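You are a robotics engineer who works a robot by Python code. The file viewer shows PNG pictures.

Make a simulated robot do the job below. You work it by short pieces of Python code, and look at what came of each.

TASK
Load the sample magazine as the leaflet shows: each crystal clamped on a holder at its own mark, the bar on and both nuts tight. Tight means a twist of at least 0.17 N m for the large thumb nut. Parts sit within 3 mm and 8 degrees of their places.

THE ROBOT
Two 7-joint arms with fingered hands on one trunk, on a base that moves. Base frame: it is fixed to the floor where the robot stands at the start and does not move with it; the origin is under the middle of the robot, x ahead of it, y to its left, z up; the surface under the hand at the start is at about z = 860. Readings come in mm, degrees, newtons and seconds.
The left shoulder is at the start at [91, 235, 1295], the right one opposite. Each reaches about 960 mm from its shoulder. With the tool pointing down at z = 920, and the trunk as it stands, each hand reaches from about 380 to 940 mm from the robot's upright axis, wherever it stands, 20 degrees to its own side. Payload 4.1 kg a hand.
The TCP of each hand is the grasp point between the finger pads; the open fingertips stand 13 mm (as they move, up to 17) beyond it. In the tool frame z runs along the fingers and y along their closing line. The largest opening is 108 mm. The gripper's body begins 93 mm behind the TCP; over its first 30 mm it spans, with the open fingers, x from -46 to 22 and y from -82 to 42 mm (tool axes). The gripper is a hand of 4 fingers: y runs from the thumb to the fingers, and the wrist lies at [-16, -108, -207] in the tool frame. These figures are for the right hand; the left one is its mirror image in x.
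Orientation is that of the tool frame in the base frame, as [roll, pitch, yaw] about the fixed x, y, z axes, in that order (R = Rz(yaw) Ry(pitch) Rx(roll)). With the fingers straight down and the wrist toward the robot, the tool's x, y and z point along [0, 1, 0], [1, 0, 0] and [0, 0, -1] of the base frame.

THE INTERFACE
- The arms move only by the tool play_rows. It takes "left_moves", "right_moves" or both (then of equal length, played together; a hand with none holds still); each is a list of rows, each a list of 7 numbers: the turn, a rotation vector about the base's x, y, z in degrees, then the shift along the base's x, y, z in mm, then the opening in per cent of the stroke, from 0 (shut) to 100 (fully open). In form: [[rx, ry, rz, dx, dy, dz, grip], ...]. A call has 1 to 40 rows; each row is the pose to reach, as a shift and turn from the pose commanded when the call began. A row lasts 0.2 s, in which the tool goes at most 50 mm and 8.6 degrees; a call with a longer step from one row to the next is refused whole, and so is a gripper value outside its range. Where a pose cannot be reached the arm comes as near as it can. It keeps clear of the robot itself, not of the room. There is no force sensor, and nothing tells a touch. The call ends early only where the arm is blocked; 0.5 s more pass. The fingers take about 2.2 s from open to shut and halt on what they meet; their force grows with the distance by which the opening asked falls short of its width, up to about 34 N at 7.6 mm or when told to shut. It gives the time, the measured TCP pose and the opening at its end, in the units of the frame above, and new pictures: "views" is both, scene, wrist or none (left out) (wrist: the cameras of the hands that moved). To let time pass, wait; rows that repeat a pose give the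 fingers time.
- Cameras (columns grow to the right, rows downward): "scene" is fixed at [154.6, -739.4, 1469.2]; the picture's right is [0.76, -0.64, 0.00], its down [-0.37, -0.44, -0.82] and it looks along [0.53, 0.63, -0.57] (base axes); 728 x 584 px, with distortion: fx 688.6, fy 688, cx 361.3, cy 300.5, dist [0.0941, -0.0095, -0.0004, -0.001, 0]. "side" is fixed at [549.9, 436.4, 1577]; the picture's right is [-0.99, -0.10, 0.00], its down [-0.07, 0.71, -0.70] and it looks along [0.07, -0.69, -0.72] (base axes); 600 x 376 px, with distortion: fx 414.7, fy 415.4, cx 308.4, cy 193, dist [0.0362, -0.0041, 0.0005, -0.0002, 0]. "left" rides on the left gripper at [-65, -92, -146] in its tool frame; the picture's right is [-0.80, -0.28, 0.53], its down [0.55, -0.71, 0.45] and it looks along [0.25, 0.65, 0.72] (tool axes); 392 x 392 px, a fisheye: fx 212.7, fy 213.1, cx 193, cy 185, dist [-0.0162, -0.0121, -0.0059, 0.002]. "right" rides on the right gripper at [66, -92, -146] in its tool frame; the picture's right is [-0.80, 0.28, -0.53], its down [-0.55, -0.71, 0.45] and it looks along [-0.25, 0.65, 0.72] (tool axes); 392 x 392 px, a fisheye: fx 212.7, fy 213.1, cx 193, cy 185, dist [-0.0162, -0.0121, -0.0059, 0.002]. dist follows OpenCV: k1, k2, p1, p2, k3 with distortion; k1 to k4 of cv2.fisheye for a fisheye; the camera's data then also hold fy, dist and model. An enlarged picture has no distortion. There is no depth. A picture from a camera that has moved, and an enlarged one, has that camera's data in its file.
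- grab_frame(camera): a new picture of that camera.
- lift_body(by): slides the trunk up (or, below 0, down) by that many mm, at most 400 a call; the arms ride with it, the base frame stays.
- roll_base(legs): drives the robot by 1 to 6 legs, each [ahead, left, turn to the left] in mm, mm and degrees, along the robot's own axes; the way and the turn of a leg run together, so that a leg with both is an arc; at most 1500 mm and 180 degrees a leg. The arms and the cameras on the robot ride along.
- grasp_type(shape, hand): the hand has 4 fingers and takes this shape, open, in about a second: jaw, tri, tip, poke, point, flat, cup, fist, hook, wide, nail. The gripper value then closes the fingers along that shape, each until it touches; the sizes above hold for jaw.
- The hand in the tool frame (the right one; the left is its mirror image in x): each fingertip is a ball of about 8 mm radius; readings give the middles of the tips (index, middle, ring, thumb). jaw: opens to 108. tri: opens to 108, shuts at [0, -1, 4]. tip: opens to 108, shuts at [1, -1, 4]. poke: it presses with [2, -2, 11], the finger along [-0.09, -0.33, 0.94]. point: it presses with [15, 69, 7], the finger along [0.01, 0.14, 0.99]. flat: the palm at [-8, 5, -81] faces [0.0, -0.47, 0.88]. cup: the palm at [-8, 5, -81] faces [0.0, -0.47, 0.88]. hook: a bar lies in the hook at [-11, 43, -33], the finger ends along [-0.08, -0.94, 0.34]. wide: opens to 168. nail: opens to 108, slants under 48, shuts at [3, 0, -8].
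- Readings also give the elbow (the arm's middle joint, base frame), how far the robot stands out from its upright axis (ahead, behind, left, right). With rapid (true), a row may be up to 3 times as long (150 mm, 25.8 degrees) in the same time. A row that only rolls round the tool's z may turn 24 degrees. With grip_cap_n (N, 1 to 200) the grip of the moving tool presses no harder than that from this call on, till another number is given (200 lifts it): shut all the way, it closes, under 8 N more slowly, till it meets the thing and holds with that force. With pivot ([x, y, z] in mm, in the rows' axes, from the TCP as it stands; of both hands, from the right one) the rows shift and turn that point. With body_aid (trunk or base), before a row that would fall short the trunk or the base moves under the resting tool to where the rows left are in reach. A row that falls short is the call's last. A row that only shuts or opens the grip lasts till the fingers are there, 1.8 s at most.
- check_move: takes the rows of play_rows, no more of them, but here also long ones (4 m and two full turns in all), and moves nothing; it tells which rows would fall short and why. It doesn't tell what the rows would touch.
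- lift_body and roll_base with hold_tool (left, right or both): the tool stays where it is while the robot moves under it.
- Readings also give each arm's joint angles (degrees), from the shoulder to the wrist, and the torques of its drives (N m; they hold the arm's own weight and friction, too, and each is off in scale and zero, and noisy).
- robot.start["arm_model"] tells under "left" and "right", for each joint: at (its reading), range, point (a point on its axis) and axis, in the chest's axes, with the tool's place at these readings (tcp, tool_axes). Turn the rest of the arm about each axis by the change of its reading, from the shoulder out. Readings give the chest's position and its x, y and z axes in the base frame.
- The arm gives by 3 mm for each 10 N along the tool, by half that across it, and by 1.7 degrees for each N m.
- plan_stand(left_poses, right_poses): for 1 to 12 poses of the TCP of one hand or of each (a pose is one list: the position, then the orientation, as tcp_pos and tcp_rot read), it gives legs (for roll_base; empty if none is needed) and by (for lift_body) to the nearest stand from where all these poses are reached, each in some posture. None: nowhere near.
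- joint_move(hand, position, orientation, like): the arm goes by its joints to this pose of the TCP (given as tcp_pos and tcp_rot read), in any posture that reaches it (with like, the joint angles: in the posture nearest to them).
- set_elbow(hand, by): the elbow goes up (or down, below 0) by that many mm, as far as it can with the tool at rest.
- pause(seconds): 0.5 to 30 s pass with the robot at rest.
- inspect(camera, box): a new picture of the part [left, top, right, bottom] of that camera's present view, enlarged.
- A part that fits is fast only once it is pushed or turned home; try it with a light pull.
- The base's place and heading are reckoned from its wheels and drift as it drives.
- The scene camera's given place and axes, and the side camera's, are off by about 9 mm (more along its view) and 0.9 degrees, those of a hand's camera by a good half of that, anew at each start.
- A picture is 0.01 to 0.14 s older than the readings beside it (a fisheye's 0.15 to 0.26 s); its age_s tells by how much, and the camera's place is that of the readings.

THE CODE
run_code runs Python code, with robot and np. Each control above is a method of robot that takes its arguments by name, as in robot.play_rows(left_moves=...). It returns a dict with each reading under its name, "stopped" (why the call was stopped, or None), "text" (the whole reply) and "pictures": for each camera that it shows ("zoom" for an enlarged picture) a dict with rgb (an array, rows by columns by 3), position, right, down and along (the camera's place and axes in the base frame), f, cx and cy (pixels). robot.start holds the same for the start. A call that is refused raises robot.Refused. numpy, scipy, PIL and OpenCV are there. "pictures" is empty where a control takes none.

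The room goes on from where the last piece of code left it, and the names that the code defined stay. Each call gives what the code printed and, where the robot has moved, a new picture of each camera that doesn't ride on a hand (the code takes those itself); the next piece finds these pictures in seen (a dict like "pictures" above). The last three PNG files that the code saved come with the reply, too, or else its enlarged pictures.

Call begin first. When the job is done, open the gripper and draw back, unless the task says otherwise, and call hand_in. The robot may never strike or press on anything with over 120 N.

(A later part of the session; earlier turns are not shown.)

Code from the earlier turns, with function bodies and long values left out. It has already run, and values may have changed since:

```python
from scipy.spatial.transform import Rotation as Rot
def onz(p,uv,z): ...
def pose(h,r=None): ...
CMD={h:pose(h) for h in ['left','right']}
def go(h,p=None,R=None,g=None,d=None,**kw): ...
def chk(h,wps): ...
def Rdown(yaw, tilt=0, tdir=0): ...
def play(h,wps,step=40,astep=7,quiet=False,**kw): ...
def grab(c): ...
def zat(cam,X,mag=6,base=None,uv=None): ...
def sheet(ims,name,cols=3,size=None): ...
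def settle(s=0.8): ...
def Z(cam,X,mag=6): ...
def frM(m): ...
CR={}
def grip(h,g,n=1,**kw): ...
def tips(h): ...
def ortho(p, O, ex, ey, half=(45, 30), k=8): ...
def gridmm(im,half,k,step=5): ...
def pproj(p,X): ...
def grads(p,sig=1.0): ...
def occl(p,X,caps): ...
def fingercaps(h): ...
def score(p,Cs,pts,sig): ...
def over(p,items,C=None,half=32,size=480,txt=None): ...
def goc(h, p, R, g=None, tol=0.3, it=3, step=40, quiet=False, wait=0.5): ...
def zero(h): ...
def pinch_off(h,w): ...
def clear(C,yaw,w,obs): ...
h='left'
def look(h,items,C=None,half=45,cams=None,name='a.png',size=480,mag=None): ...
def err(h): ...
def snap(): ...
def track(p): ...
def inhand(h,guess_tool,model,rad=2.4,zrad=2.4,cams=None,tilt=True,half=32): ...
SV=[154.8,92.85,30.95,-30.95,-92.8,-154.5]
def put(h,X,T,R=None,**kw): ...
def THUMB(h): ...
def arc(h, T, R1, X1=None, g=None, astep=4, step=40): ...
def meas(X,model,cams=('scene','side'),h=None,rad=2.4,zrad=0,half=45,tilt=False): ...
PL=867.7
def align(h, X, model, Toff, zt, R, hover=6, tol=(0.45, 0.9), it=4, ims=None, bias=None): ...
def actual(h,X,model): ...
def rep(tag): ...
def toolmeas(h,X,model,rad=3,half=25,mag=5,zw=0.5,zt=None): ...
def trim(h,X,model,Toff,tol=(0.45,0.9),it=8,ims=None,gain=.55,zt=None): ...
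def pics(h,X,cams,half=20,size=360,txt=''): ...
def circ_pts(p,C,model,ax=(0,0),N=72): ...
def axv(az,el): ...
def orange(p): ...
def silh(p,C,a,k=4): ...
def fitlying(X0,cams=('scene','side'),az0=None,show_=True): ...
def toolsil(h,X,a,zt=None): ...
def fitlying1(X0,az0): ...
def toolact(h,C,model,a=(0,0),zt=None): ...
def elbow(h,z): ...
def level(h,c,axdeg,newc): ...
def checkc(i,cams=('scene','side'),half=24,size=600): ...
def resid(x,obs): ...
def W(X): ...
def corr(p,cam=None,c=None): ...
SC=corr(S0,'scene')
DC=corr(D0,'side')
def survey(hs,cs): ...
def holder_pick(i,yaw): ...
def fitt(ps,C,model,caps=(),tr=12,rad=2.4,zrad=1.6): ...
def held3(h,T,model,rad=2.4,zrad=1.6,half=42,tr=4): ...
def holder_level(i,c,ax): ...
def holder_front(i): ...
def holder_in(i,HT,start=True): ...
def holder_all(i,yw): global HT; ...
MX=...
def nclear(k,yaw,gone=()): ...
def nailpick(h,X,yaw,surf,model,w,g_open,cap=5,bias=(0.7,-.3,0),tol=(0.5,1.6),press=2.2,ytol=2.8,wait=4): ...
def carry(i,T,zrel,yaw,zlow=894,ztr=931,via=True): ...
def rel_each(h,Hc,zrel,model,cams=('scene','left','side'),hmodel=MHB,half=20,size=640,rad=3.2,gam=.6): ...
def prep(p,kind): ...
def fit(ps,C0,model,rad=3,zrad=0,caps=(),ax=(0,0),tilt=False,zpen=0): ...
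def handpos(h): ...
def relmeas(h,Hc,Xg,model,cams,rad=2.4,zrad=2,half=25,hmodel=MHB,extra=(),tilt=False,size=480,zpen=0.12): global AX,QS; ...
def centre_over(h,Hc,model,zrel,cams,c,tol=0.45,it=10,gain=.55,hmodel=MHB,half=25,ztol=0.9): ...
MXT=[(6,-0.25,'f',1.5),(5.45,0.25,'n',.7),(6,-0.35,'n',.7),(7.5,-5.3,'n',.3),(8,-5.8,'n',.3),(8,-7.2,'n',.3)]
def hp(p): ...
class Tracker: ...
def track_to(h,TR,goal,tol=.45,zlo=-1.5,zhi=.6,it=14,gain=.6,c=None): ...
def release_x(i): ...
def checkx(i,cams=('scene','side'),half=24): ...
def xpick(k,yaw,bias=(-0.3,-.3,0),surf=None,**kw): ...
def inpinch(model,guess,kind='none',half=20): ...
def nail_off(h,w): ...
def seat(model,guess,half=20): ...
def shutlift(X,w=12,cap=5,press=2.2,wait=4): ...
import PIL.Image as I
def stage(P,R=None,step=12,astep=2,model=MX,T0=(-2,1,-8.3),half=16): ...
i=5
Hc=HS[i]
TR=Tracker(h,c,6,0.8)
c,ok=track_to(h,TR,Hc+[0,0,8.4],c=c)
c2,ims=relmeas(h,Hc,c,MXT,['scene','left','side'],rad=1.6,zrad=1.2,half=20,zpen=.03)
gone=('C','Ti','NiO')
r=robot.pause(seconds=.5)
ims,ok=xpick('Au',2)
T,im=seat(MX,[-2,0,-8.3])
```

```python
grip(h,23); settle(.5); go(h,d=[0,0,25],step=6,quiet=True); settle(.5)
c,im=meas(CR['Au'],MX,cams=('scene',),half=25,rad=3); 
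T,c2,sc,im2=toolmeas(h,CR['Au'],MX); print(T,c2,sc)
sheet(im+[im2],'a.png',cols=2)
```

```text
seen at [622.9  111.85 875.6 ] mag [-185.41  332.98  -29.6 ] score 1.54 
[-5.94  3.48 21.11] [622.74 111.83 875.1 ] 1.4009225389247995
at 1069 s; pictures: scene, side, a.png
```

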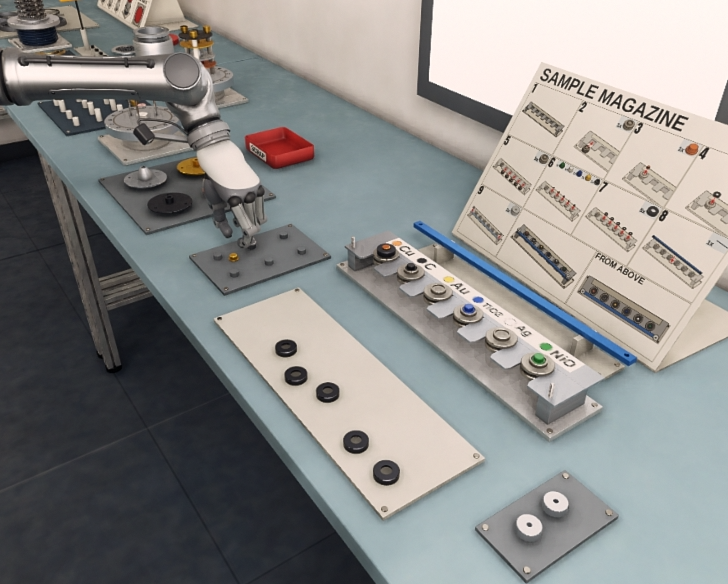

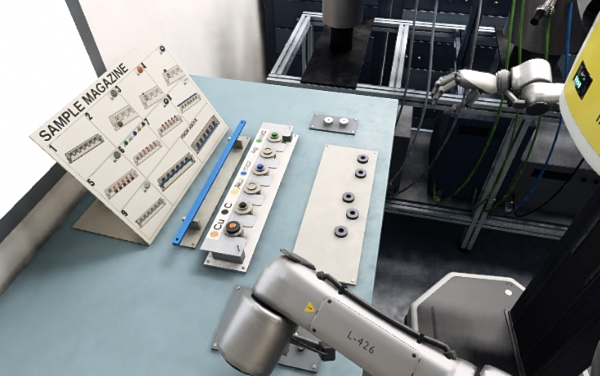

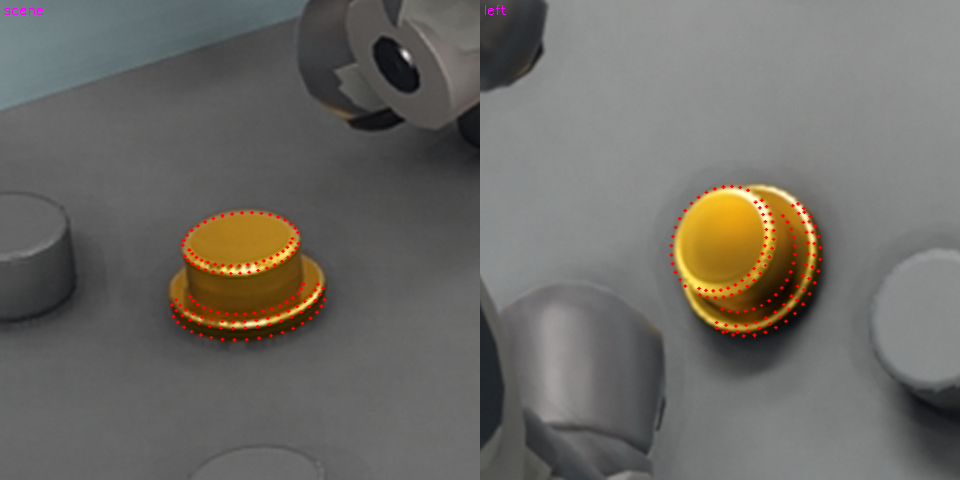

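```python
CR['Au']=np.array([622.85,111.85,875.6])
def camtool(p):
    P,Q=pose(h); Rc=np.c_[p['right'],p['down'],p['along']]
    return Q.inv().apply(np.array(p['position'])-P),Q.inv()*Rot.from_matrix(Rc)
L=[]
for k in range(6):
    go(h,d=[0,0,1.5*(-1)**k],quiet=True); settle(.5)
    p=grab(h); a,b=camtool(p); L.append((a,b)); print(a,np.degrees((b*L[0][1].inv()).as_rotvec()),pose(h)[0])
```

```text
[ -65.21  -90.1  -147.59] [0. 0. 0.] [628.1 114.1 896.9]
[ -67.39  -90.48 -146.58] [-0.06  0.02 -0.02] [630.5 114.4 897.2]
[ -64.44  -89.18 -147.89] [ 0.   -0.09 -0.14] [628.6 117.  897.4]
[ -64.39  -90.58 -146.99] [ 0.02 -0.04  0.02] [627.6 115.9 897.1]
[ -64.46  -91.48 -146.89] [ 0.05 -0.04  0.  ] [628.4 115.4 897.6]
[ -66.1   -90.13 -146.98] [-0.04  0.01 -0.07] [628.8 116.2 897. ]
at 1075 s; pictures: scene, side
```

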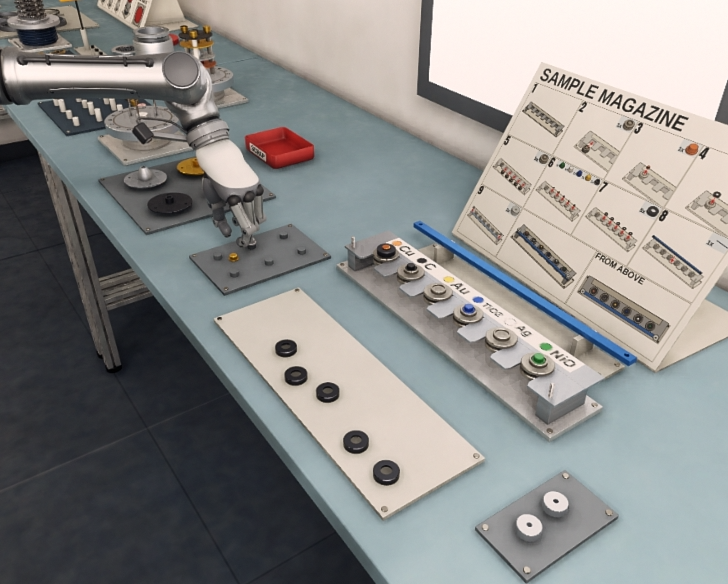

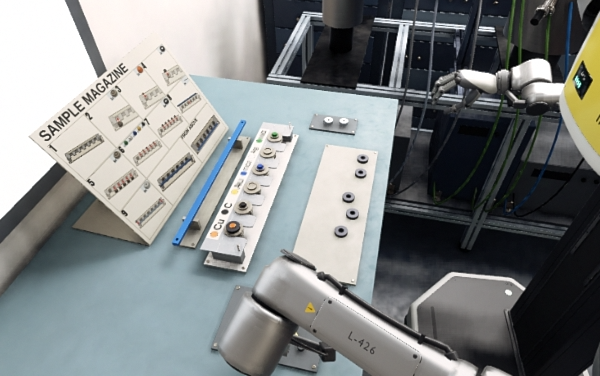

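```python
E=[]
for k in range(16):
    go(h,d=[0,0,1.5*(-1)**k],quiet=True); settle(.5)
    p=grab(h); a,b=camtool(p); L.append((a,b))
    if k<8:
        z=Z(h,CR['Au'],5); c,sc=fit([z],CR['Au'],MX,rad=3,caps=fingercaps(h)); E.append((c,np.array(p['position']),pose(h)[0],CMD[h][0]))
        print(c,np.array(p['position']),np.array(z['position']),pose(h)[0]-CMD[h][0])
CT_p=np.mean([a for a,b in L],0); CT_R=Rot.concatenate([b for a,b in L]).mean()
print(CT_p,np.std([a for a,b in L],0),CT_R.as_matrix().T)
```

```text
[622.3  111.22 875.6 ] [ 560.9  204.4 1045. ] [ 563.39  208.88 1047.13] [ 0.39  1.   -0.3 ]
[623.44 110.49 875.6 ] [ 560.3  204.6 1044.6] [ 562.79  209.08 1046.73] [ 0.79 -0.6  -0.1 ]
[621.72 112.93 875.6 ] [ 559.6  205.5 1044.5] [ 562.09  209.98 1046.64] [ 0.09  1.2  -0.5 ]
[622.57 111.99 875.6 ] [ 559.2  204.6 1043. ] [ 561.69  209.08 1045.13] [-0.51  0.3  -0.7 ]
[621.47 112.09 875.6 ] [ 559.8  205.1 1045.9] [ 562.29  209.58 1048.03] [ 0.39 -0.7  -1.1 ]
[622.24 112.15 875.6 ] [ 560.3  204.2 1043.8] [ 562.79  208.68 1045.93] [ 1.09 -0.5   0.8 ]
[622.3  111.36 875.6 ] [ 560.9  203.4 1044.9] [ 563.39  207.88 1047.03] [ 1.09 -0.6  -0.9 ]
[623.24 111.72 875.6 ] [ 560.8  205.1 1045. ] [ 563.29  209.58 1047.14] [0.89 0.2  0.5 ]
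[ -65.02  -90.63 -146.89] [0.74 0.79 0.69] [[-0.8  -0.28  0.53]
 [ 0.55 -0.71  0.45]
 [ 0.25  0.65  0.72]]
at 1091 s; pictures: scene, side, 2427_zoom.png, 2432_zoom.png, 2437_zoom.png
```

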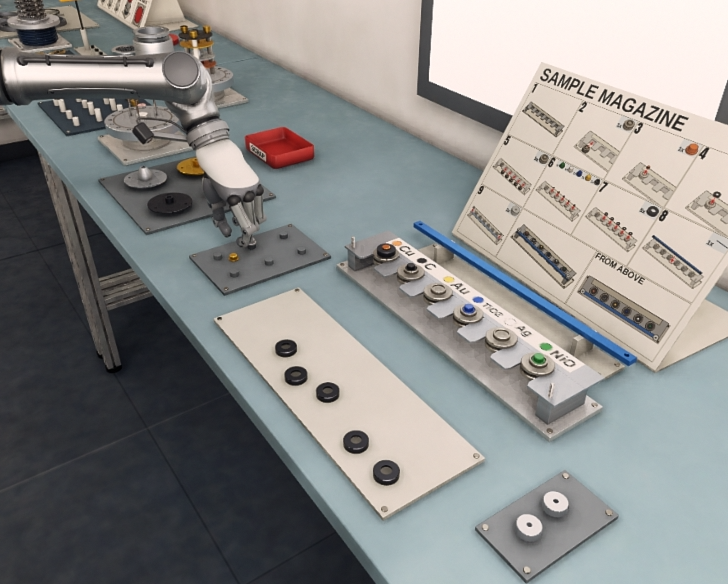

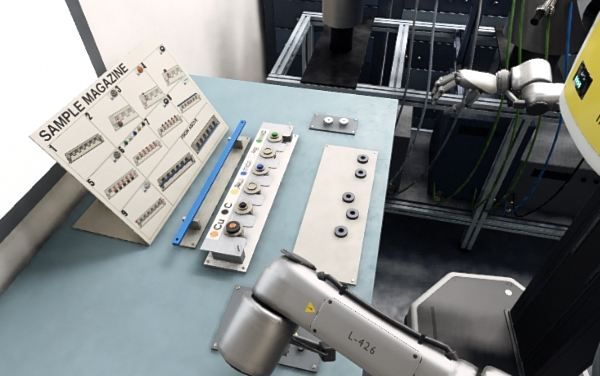

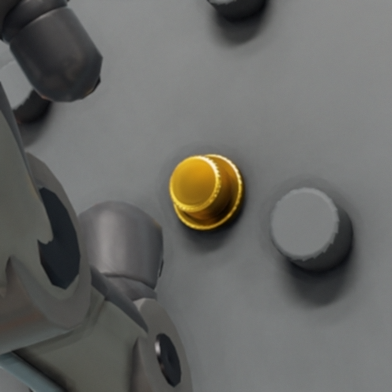

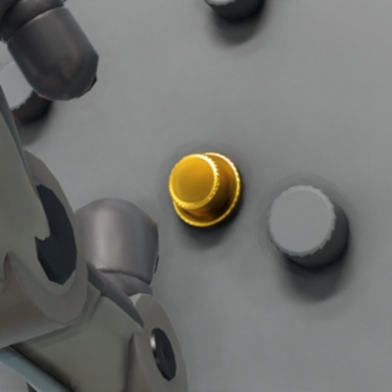

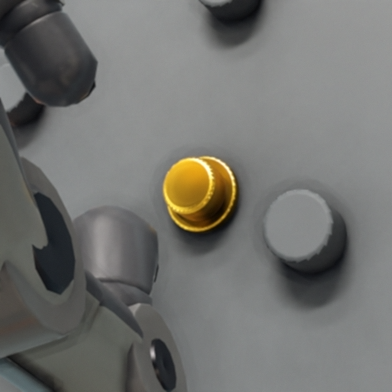

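```python
CT_p=np.mean([a for a,b in L],0)
def Z(cam,X,mag=6):
    if cam in('scene','side'): return corr(zat(cam,X,mag,base={'scene':SC,'side':DC}[cam]))
    raw=grab(cam); P,Q=pose(cam)
    dR=(Q*CT_R)*Rot.from_matrix(np.c_[raw['right'],raw['down'],raw['along']]).inv()
    def fix(p):
        q=dict(p); q['position']=P+Q.apply(CT_p)
        for k in('right','down','along'): q[k]=dR.apply(np.array(p[k],float))
        return q
    return corr(fix(zat(cam,X,mag,base=corr(fix(raw),cam))))
def nail_off(h,w):
    x=np.interp(w,[12,20,29,40],[-1.4,-1.0,-0.6,0.1]); return np.array([x,0,-0.5])
gone=('C','Ti','NiO')
print('Au',[(y,float(round(nclear('Au',y,gone),1))) for y in range(-20,30,5)])
ims,ok=nailpick(h,CR['Au'],-3,PL,MX,12,23,bias=(-.3,-.3,0),tol=(.4,1.0),ytol=1.6)
print(ok)
T,im=seat(MX,[-2,0,-8.3]); sheet(ims+[im],'a.png',cols=3)
```

```text
Au [(-20, 0.1), (-15, 2.0), (-10, 4.4), (-5, 3.6), (0, 2.1), (5, 0.4), (10, -1.4), (15, -3.3), (20, -5.2), (25, -7.3)]
  trim 0 off in tool [-0.46 -0.05] score 1.43 read err [ 0.35 -0.78  0.1 ]
  trim 0 off in tool [-2.38 -0.87] score 1.44 read err [ 2.25 -1.18 -0.2 ]
  trim 1 off in tool [-1.29  0.69] score 1.37 read err [ 1.04 -0.42 -0.3 ]
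  trim 2 off in tool [0.37 0.58] score 1.38 read err [ 1.17 -0.28 -0.5 ]
 down: off [0.73 0.23] read err [0.47 0.72 2.  ]
  trim 0 off in tool [-0.59  0.41] score 1.41 read err [ 2.25  1.3  -1.4 ]
  trim 1 off in tool [0.45 0.12] score 1.39 read err [ 1.48 -0.39 -1.4 ]
  trim 2 off in tool [ 0.48 -0.02] score 1.42 read err [ 1.24 -0.31 -1.5 ]
  trim 3 off in tool [0.25 0.1 ] score 1.45 read err [ 1.08 -0.41 -1.2 ]
 down: off [-0.33 -0.73] read err [ 0.48 -1.21  2.7 ]
 opening 8.9 8.1 8.1 [-3.0, 11.7, -7.8] [-1.0, -12.5, -9.6]
True
 sits in tool at [-2.98  1.56 -8.29] score 1.36
at 1111 s; pictures: scene, side, a.png
```

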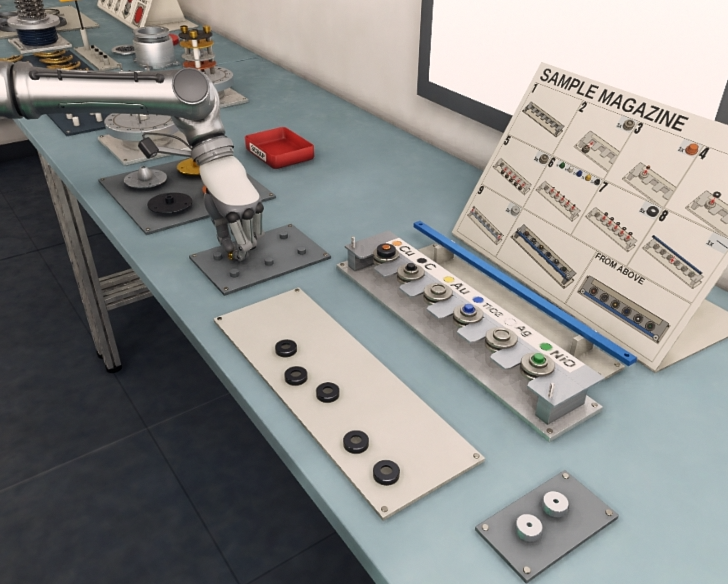

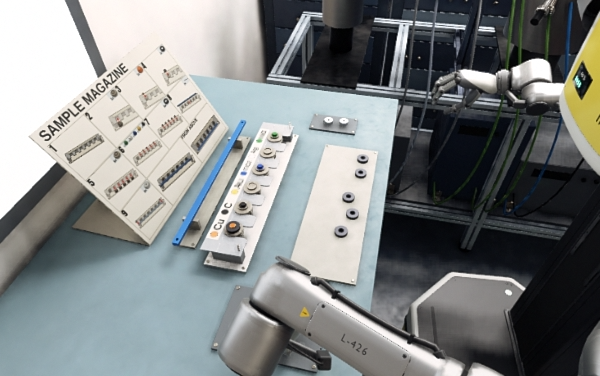

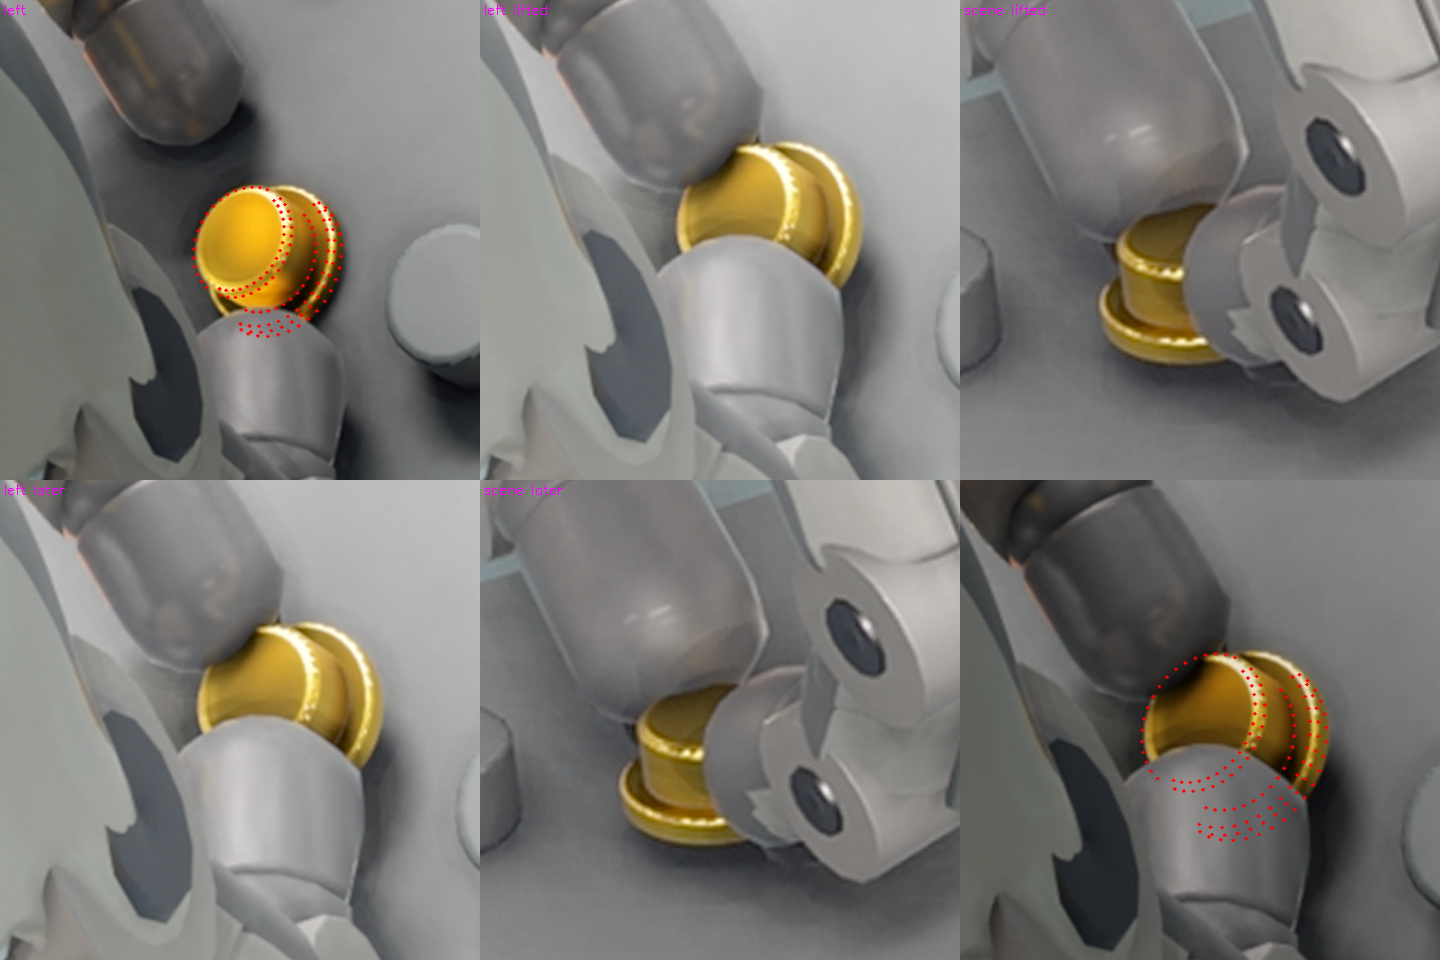

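```python
go(h,d=[0,0,-2],step=2,quiet=True)
go(h,d=[9,-19,0],step=4,quiet=True); r=settle(.5); print(r[h+'_opening'],pose(h)[0])
go(h,[*CMD[h][0][:2],PL-1.2],step=1,quiet=True); settle(.5)
grip(h,13); settle(.5); grip(h,23); go(h,d=[0,0,14],step=4,quiet=True); go(h,d=[0,0,50],step=15,quiet=True)
go(h,[632,93,950],Rdown(78),quiet=True); elbow(h,1190); settle(.5)
c,im=meas(np.array([632,93,875.6]),MX,cams=('scene',),half=30,rad=5); CR['Au']=c
print('Au',[(y,float(round(nclear('Au',y,gone),1))) for y in range(50,110,5)])
sheet(im,'a.png')
```

```text
0.1 [631.   90.7 870. ]
elbow [270.5, 353.6, 1184.9] [34.7, 68.8, -53.0, 119.3, 37.8, -56.5, 54.4] None
seen at [625.83 102.18 875.6 ] mag [-181.4  323.7  -29.6] score 0.38 
Au [(50, -6.4), (55, -3.5), (60, -0.7), (65, 2.0), (70, 4.5), (75, 6.9), (80, 9.2), (85, 8.3), (90, 4.8), (95, 1.3), (100, -2.3), (105, -6.0)]
at 1125 s; pictures: scene, side, a.png
```

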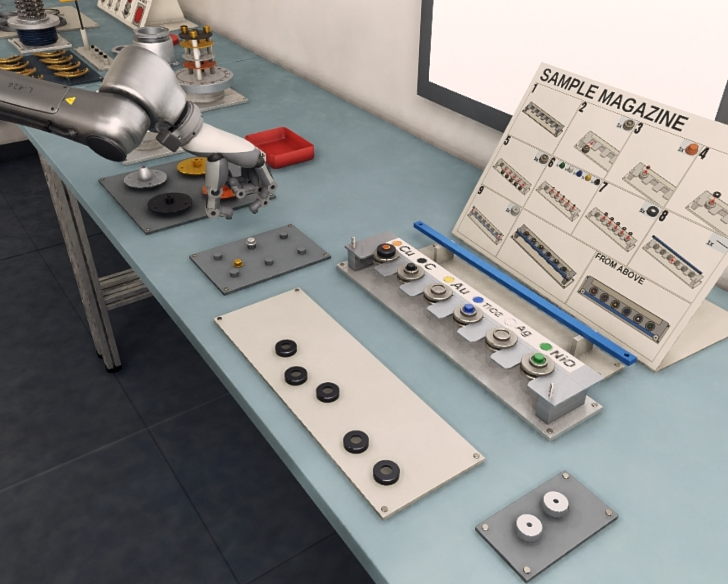

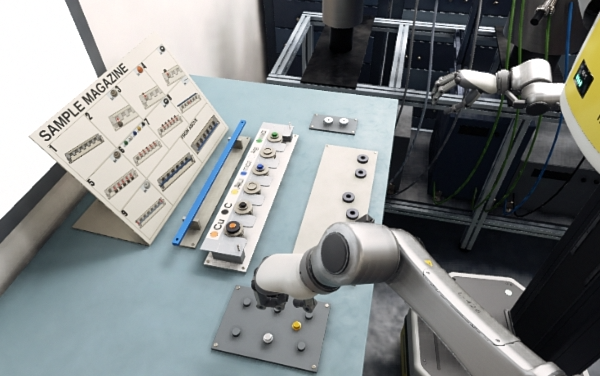

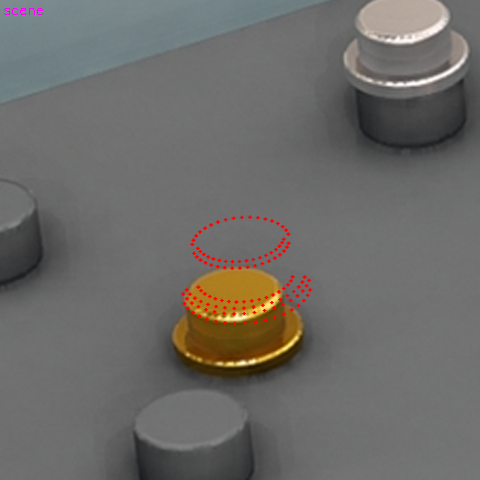

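```python
X=onz(SC,(237.5,261.5),875.6)[0]; print(X)
c,im=meas(X,MX,half=30,rad=5); CR['Au']=c
print('Au',[(y,float(round(nclear('Au',y,gone),1))) for y in range(0,130,5)])
sheet(im,'a.png',cols=2)
```

```text
[617.36  90.52 875.6 ]
seen at [618.4   92.35 875.6 ] mag [-187.67  313.09  -29.6 ] score 1.41 
Au [(0, -1.8), (5, -4.5), (10, -7.0), (15, -8.7), (20, -9.0), (25, -7.7), (30, -5.5), (35, -2.8), (40, 0.0), (45, 1.4), (50, 0.2), (55, -0.1), (60, 0.3), (65, 1.5), (70, 3.4), (75, 5.6), (80, 8.2), (85, 7.9), (90, 6.3), (95, 4.6), (100, 2.6), (105, 0.6), (110, -3.2), (115, -7.9), (120, -12.8), (125, -15.3)]
at 1125 s; pictures: a.png
```

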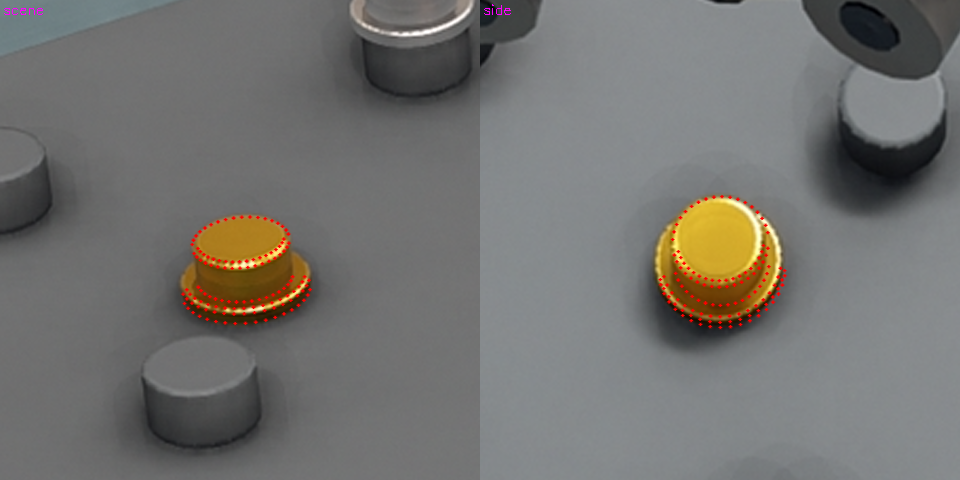

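```python
def nail_off(h,w):
    x=np.interp(w,[12,20,29,40],[-0.8,-0.6,-0.3,0.3]); return np.array([x,0,-0.5])
ims,ok=xpick('Au',80,tol=(.4,1.0),ytol=1.6)
print(ok)
T,im=seat(MX,[-2,0,-8.3]); sheet(ims+[im],'a.png',cols=3)
```

```text
Au score in place 1.56
  trim 0 off in tool [3.72 0.24] score 1.56 read err [-0.14 -1.44 -0.3 ]
  trim 1 off in tool [ 0.34 -0.99] score 1.50 read err [ 0.98 -1.03 -1.4 ]
  trim 0 off in tool [ 1.72 -1.86] score 1.50 read err [ 1.18 -1.43  0.5 ]
  trim 1 off in tool [ 0.52 -0.47] score 1.50 read err [ 1.02 -2.14 -0.3 ]
  trim 2 off in tool [0.01 0.35] score 1.48 read err [ 0.43 -0.27 -0.1 ]
 down: off [-0.62 -0.68] read err [ 1.83 -1.17  1.4 ]
 opening 9.5 8.8 8.1 [-3.0, 11.4, -6.7] [-1.4, -13.3, -9.2]
True
 sits in tool at [-1.59  1.28 -8.3 ] score 1.56
at 1143 s; pictures: scene, side, a.png
```

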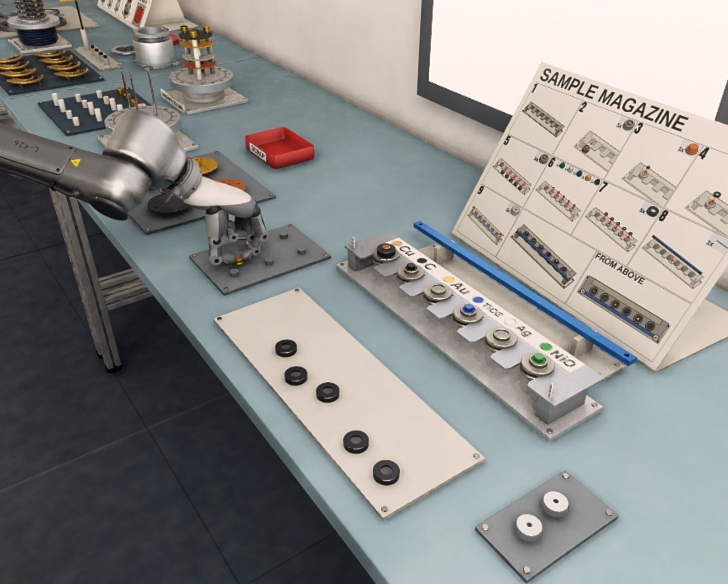

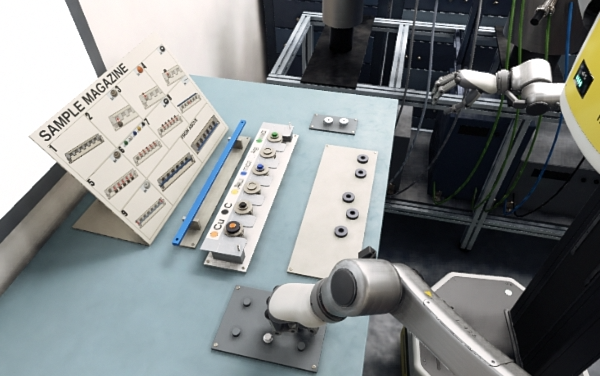

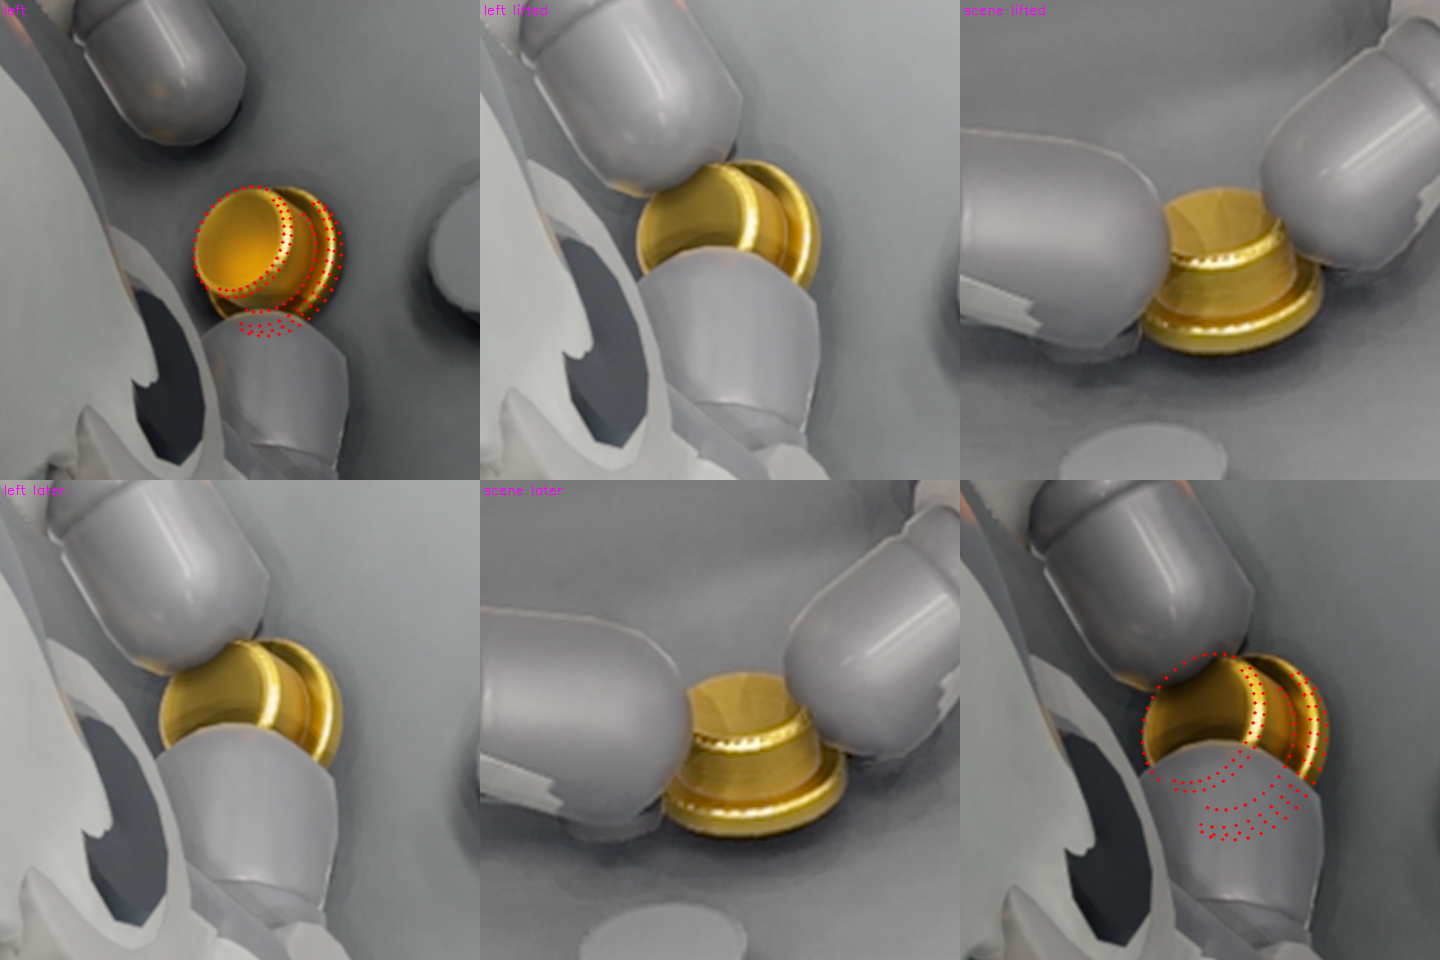

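```python
P=CMD[h][0].copy(); ims=[]
ims.append(stage(P+[10,0,-1],Rdown(76),step=5))
ims.append(stage(P+[0,2,-1],Rdown(82),step=5))
ims.append(stage(P+[12,0,-1],Rdown(76),step=6))
ims+=pics(h,CMD[h][0]+[0,0,4],['scene'],half=16,size=480)
sheet(ims,'a.png',cols=4,size=360)
```

```text
sits in tool at [-1.57  1.26 -8.3 ] score 1.54
   open 8.1 [-3.0, 11.4, -6.7] [-1.4, -13.3, -9.2]
 sits in tool at [-1.59  1.35 -8.3 ] score 1.54
   open 8.1 [-3.0, 11.4, -6.7] [-1.4, -13.3, -9.2]
 sits in tool at [-1.69  1.45 -8.3 ] score 1.52
   open 8.2 [-3.0, 11.4, -6.7] [-1.4, -13.3, -9.2]
at 1148 s; pictures: scene, side, a.png
```

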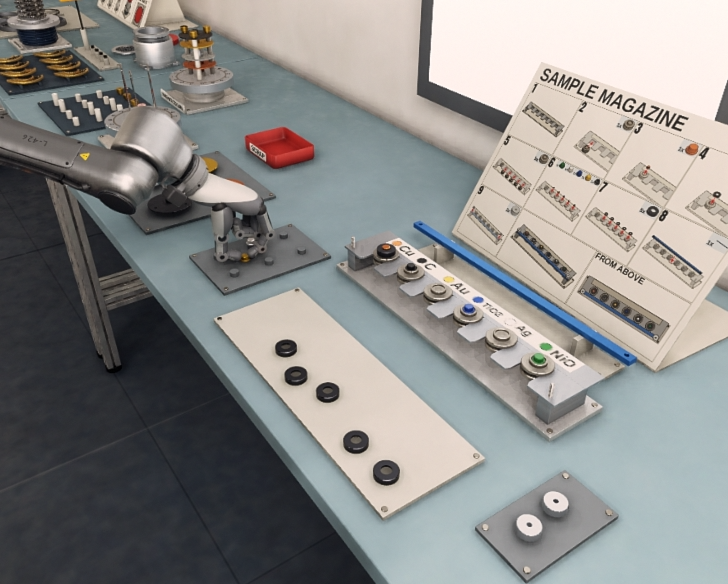

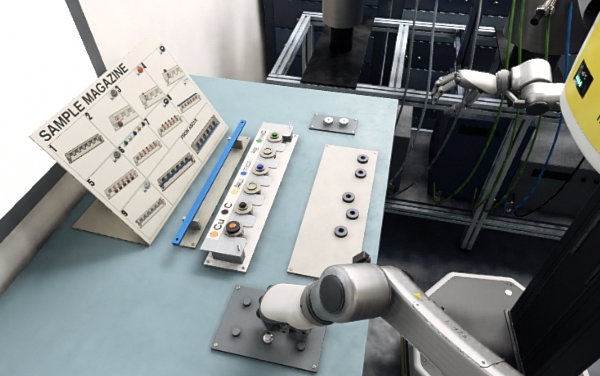

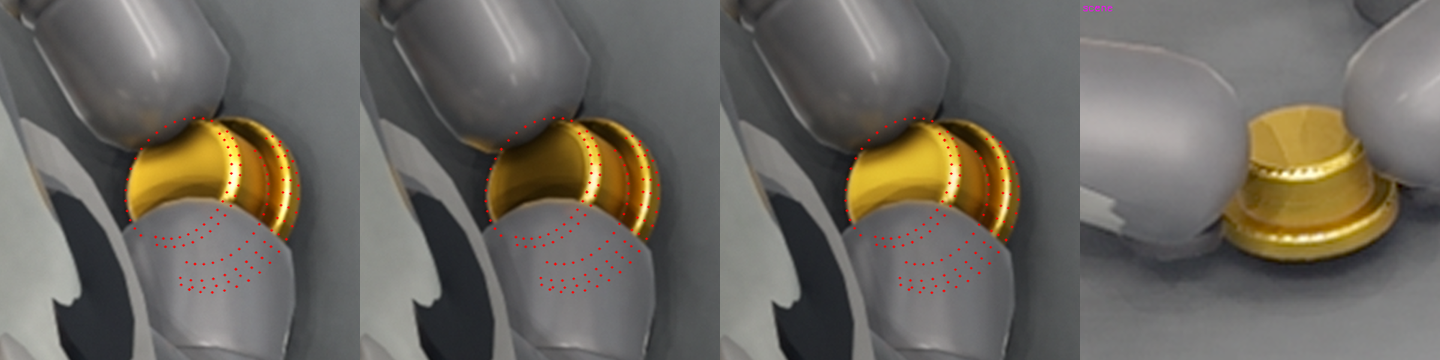

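```python
ims=[]
P=CMD[h][0].copy(); P[2]=880.5
ims.append(stage(P,step=5))
ims.append(stage([628,15,880],Rdown(74),step=10))
ims.append(stage(np.r_[frM([-160,150,0])[:2],875],Rdown(72),step=10))
ims.append(stage(np.r_[frM([-155,SV[2],0])[:2],874],Rdown(70),step=10))
sheet(ims,'a.png',cols=4,size=360)
```

```text
sits in tool at [-0.95 -3.11 -8.32] score 1.70
   open 0.0 [-4.3, 4.5, -7.1] [-2.3, -7.3, -9.8]
Traceback (most recent call last):
  File "code128", line 3, in <module>
    ims.append(stage(P,step=5))
               ~~~~~^^^^^^^^^^
  File "code115", line 4, in stage
    if r[h+'_opening']<5: raise RuntimeError('lost')
                          ^^^^^^^^^^^^^^^^^^^^^^^^^^
RuntimeError: lost
at 1149 s; pictures: scene, side, 2593_zoom.png
```

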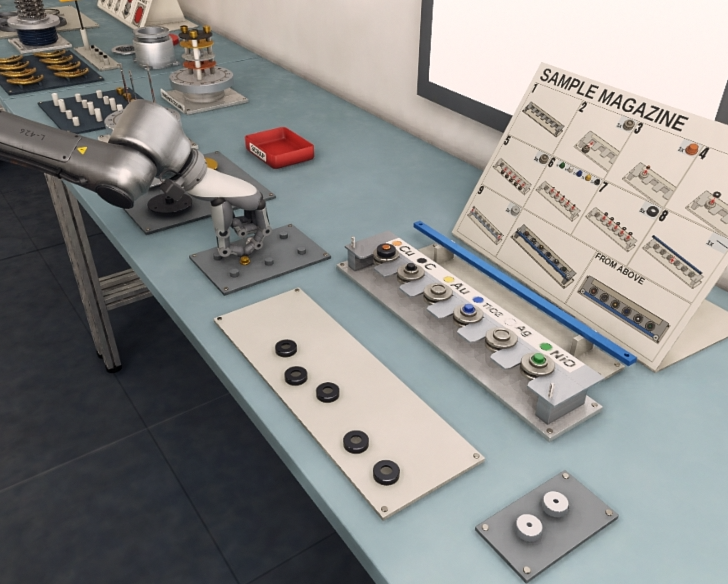

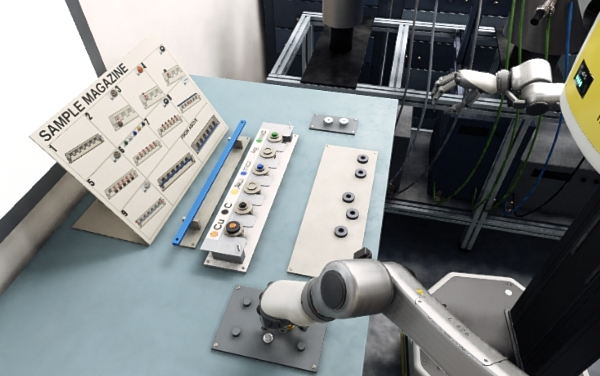

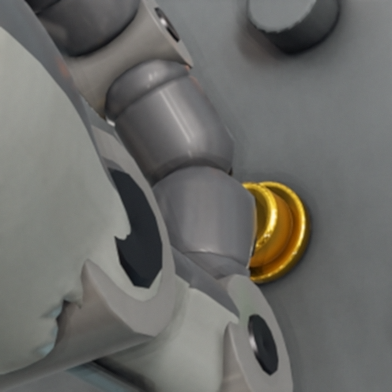

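```python
go(h,d=[0,0,10],step=5,quiet=True); grip(h,23); go(h,d=[0,0,100],step=20,quiet=True)
Pv=np.array([520,-280,1090.]); x=Pv-SC['position']; x/=np.linalg.norm(x); y=np.cross(x,[0,0,1.]); y/=np.linalg.norm(y); z=np.cross(x,y)
Rv=Rot.from_matrix(np.c_[x,y,z]); print(x,y,z)
print(chk(h,[(np.array([560,-100,1080.]),Rdown(60),23),(Pv,Rv,23)]))
```

```text
[ 0.53  0.67 -0.53] [ 0.78 -0.62  0.  ] [-0.33 -0.41 -0.85]
every row is in reach
left fingertips at the last pose, as now bent (base frame): [[538.0, -291.0, 1098.0], [539.0, -251.0, 1128.0], [549.0, -233.0, 1126.0], [508.0, -264.0, 1097.0]]
at 1153 s; pictures: scene, side
```

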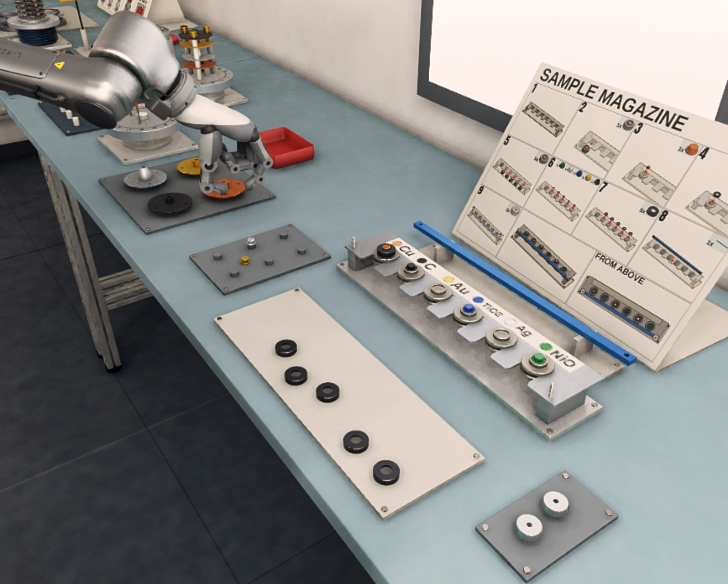

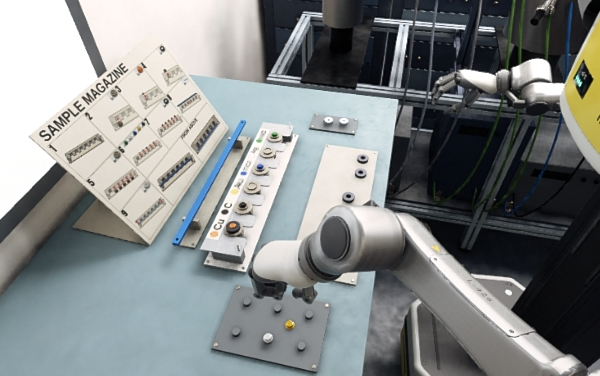

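```python
import cv2
play(h,[(np.array([560,-100,1080.]),Rdown(60),23),(Pv,Rv,23)],quiet=True); settle(.6)
def profile(cam='scene',k=14,W_=70,H_=40,z0=-10):
    P,Q=pose(h); p=Z(cam,P+Q.apply([0,0,z0]),6)
    yy,zz=np.meshgrid((np.arange(W_*k)-W_*k/2)/k,(np.arange(H_*k)-H_*k/2)/k+z0)
    X=P+Q.apply(np.c_[np.full(yy.size,-2.),yy.ravel(),zz.ravel()])
    uv=pproj(p,X).astype(np.float32)
    im=cv2.remap(p['rgb'],uv[:,0].reshape(yy.shape),uv[:,1].reshape(yy.shape),cv2.INTER_CUBIC).copy()
    for v in range(-30,31,5):
        for w in range(-25,11,5): cv2.circle(im,(int((v+W_/2)*k),int((w-z0+H_/2)*k)),2,(255,0,0) if (v==0 or w==0) else (0,0,255),-1)
    return im
o=[]
for g in (23,9):
    grip(h,g); r=settle(.8); print(r[h+'_opening'],r[h+'_fingertips']); o.append(profile())
I.fromarray(np.vstack(o)).save('a.png')
```

```text
25.2 [[-2.2, 20.4, -8.2], [8.1, -4.1, -51.2], [26.6, -7.4, -60.2], [-0.1, -20.0, -8.6]]
10.7 [[-3.4, 12.8, -7.0], [8.1, -4.1, -51.2], [26.6, -7.4, -60.2], [-0.7, -13.7, -9.3]]
at 1160 s; pictures: scene, side, a.png
```

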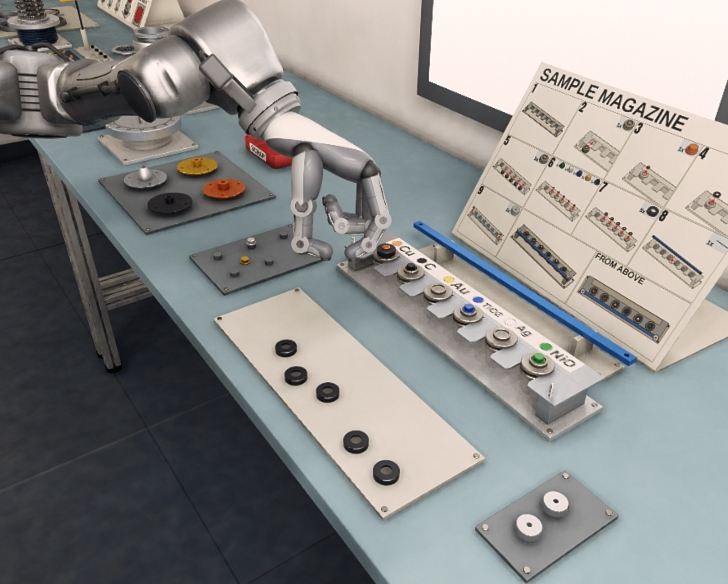

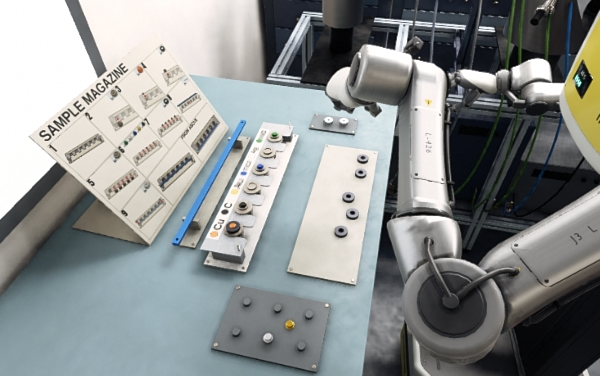

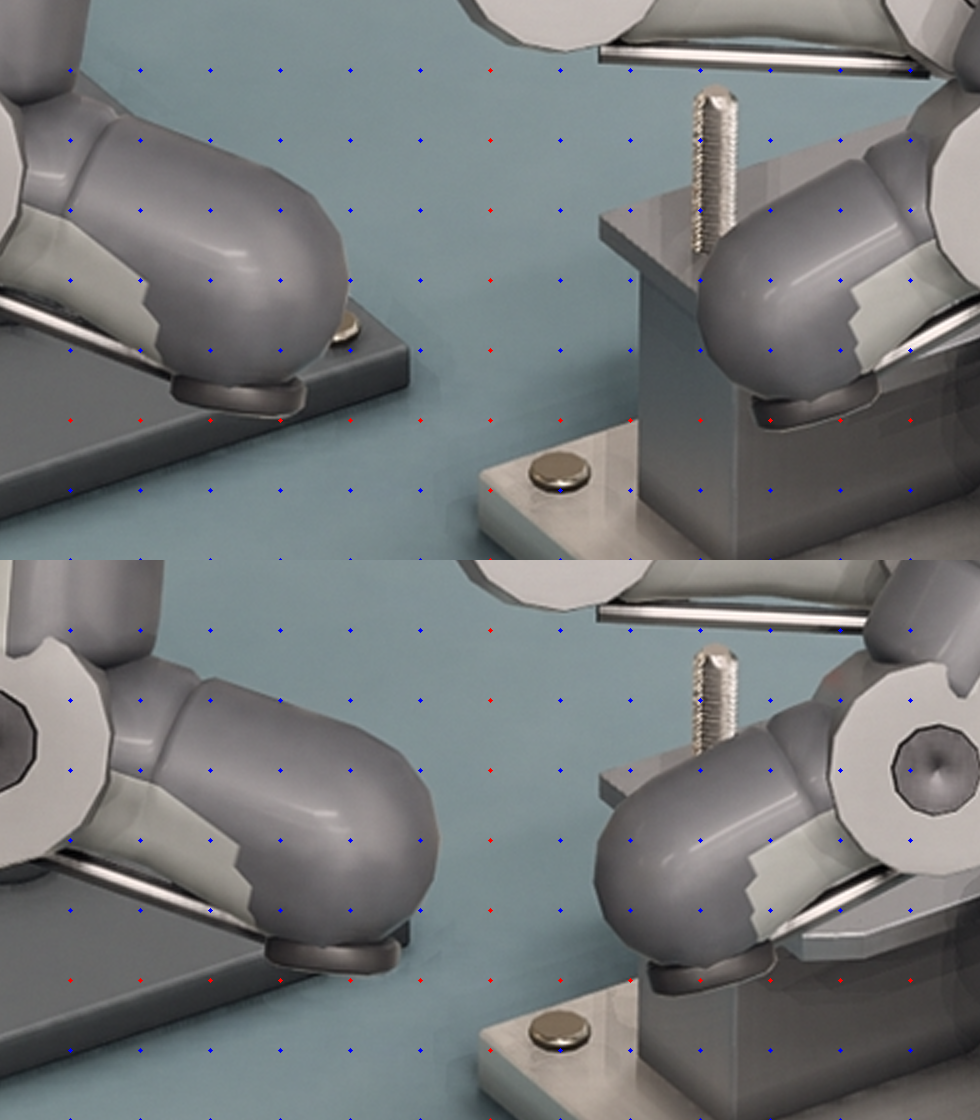

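```python
def RN(yaw,a=4.4): return Rdown(yaw)*Rot.from_rotvec([np.radians(-a),0,0])
def nailpick2(X,yaw,surf,model,w,g_open,No,cap=5,bias=(0,0,0),tol=(0.4,1.0),press=2.4,ytol=1.6,wait=3,a=4.4,lift=6):
    R=RN(yaw,a); No=np.array(No,float); ims=[]
    Pg=np.r_[X[:2],surf]-R.apply(No)+bias
    # where the thing's reference point should be seen in the tool frame, for a given height of the hand
    def tgt(dz): return No+R.inv().apply([0,0,X[2]-surf-dz])
    go(h,Pg+[0,0,14],R,step=15,g=g_open,quiet=True); trim(h,X,model,tgt(14),tol=(.8,1.5),it=3,gain=.8)
    Pg[:2]=CMD[h][0][:2]; go(h,Pg+[0,0,2.5],step=3,quiet=True)
    for k in range(4):
        ok=trim(h,X,model,tgt(2.5),tol=tol,it=5,gain=.7)
        go(h,d=[0,0,-2.5-press],step=1,quiet=True)
        T,c,sc,im=toolmeas(h,X,model,zt=Pg[2]); e=T-tgt(0); print(' down: off',e[:2],'read err',err(h))
        if abs(e[0])<tol[0]+.2 and abs(e[1])<ytol: break
        if k==3: print('not centred'); return [im],False
        dd=R.apply([e[0],e[1],0]); dd[2]=0
        go(h,d=np.array([0,0,2.5+press])+dd*.5,step=1.5,quiet=True)
    ims.append(im)
    r=grip(h,0,grip_cap_n=cap); r=settle(.5); o0=r[h+'_opening']
    ims+=pics(h,X+[0,0,-2],['scene'],half=w/2+12,size=480,txt='shut')
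    go(h,d=[0,0,press+lift],step=8,quiet=True); r=settle(.6); o1=r[h+'_opening']
    ims+=pics(h,X+[0,0,4],['scene'],half=w/2+12,size=480,txt='lifted')
    r=settle(wait); o2=r[h+'_opening']; print(' opening',o0,o1,o2,r[h+'_fingertips'][0],r[h+'_fingertips'][3])
    ims+=pics(h,X+[0,0,4],[h,'scene'],half=w/2+12,size=480,txt='later')
    return ims,o2>w-8
NX=[-1.2,1.5,0.3]
X=onz(SC,(244.5,258.5),875.6)[0]
c,im=meas(X,MX,half=30,rad=5); CR['Au']=c
print('Au',[(y,float(round(nclear('Au',y,gone),1))) for y in range(50,110,5)])
sheet(im,'b.png',cols=2)
play(h,[(np.array([560,-100,1080.]),Rdown(60),23),(np.r_[c[:2],960],RN(76),23)],quiet=True); elbow(h,1190)
```

```text
seen at [631.22  92.03 875.6 ] mag [-174.9   314.23  -29.6 ] score 1.42 
Au [(50, -8.9), (55, -6.6), (60, -3.9), (65, -1.0), (70, 2.0), (75, 4.9), (80, 7.8), (85, 8.7), (90, 6.0), (95, 3.1), (100, 0.2), (105, -2.8)]
at 1163 s; pictures: scene, side, b.png
```

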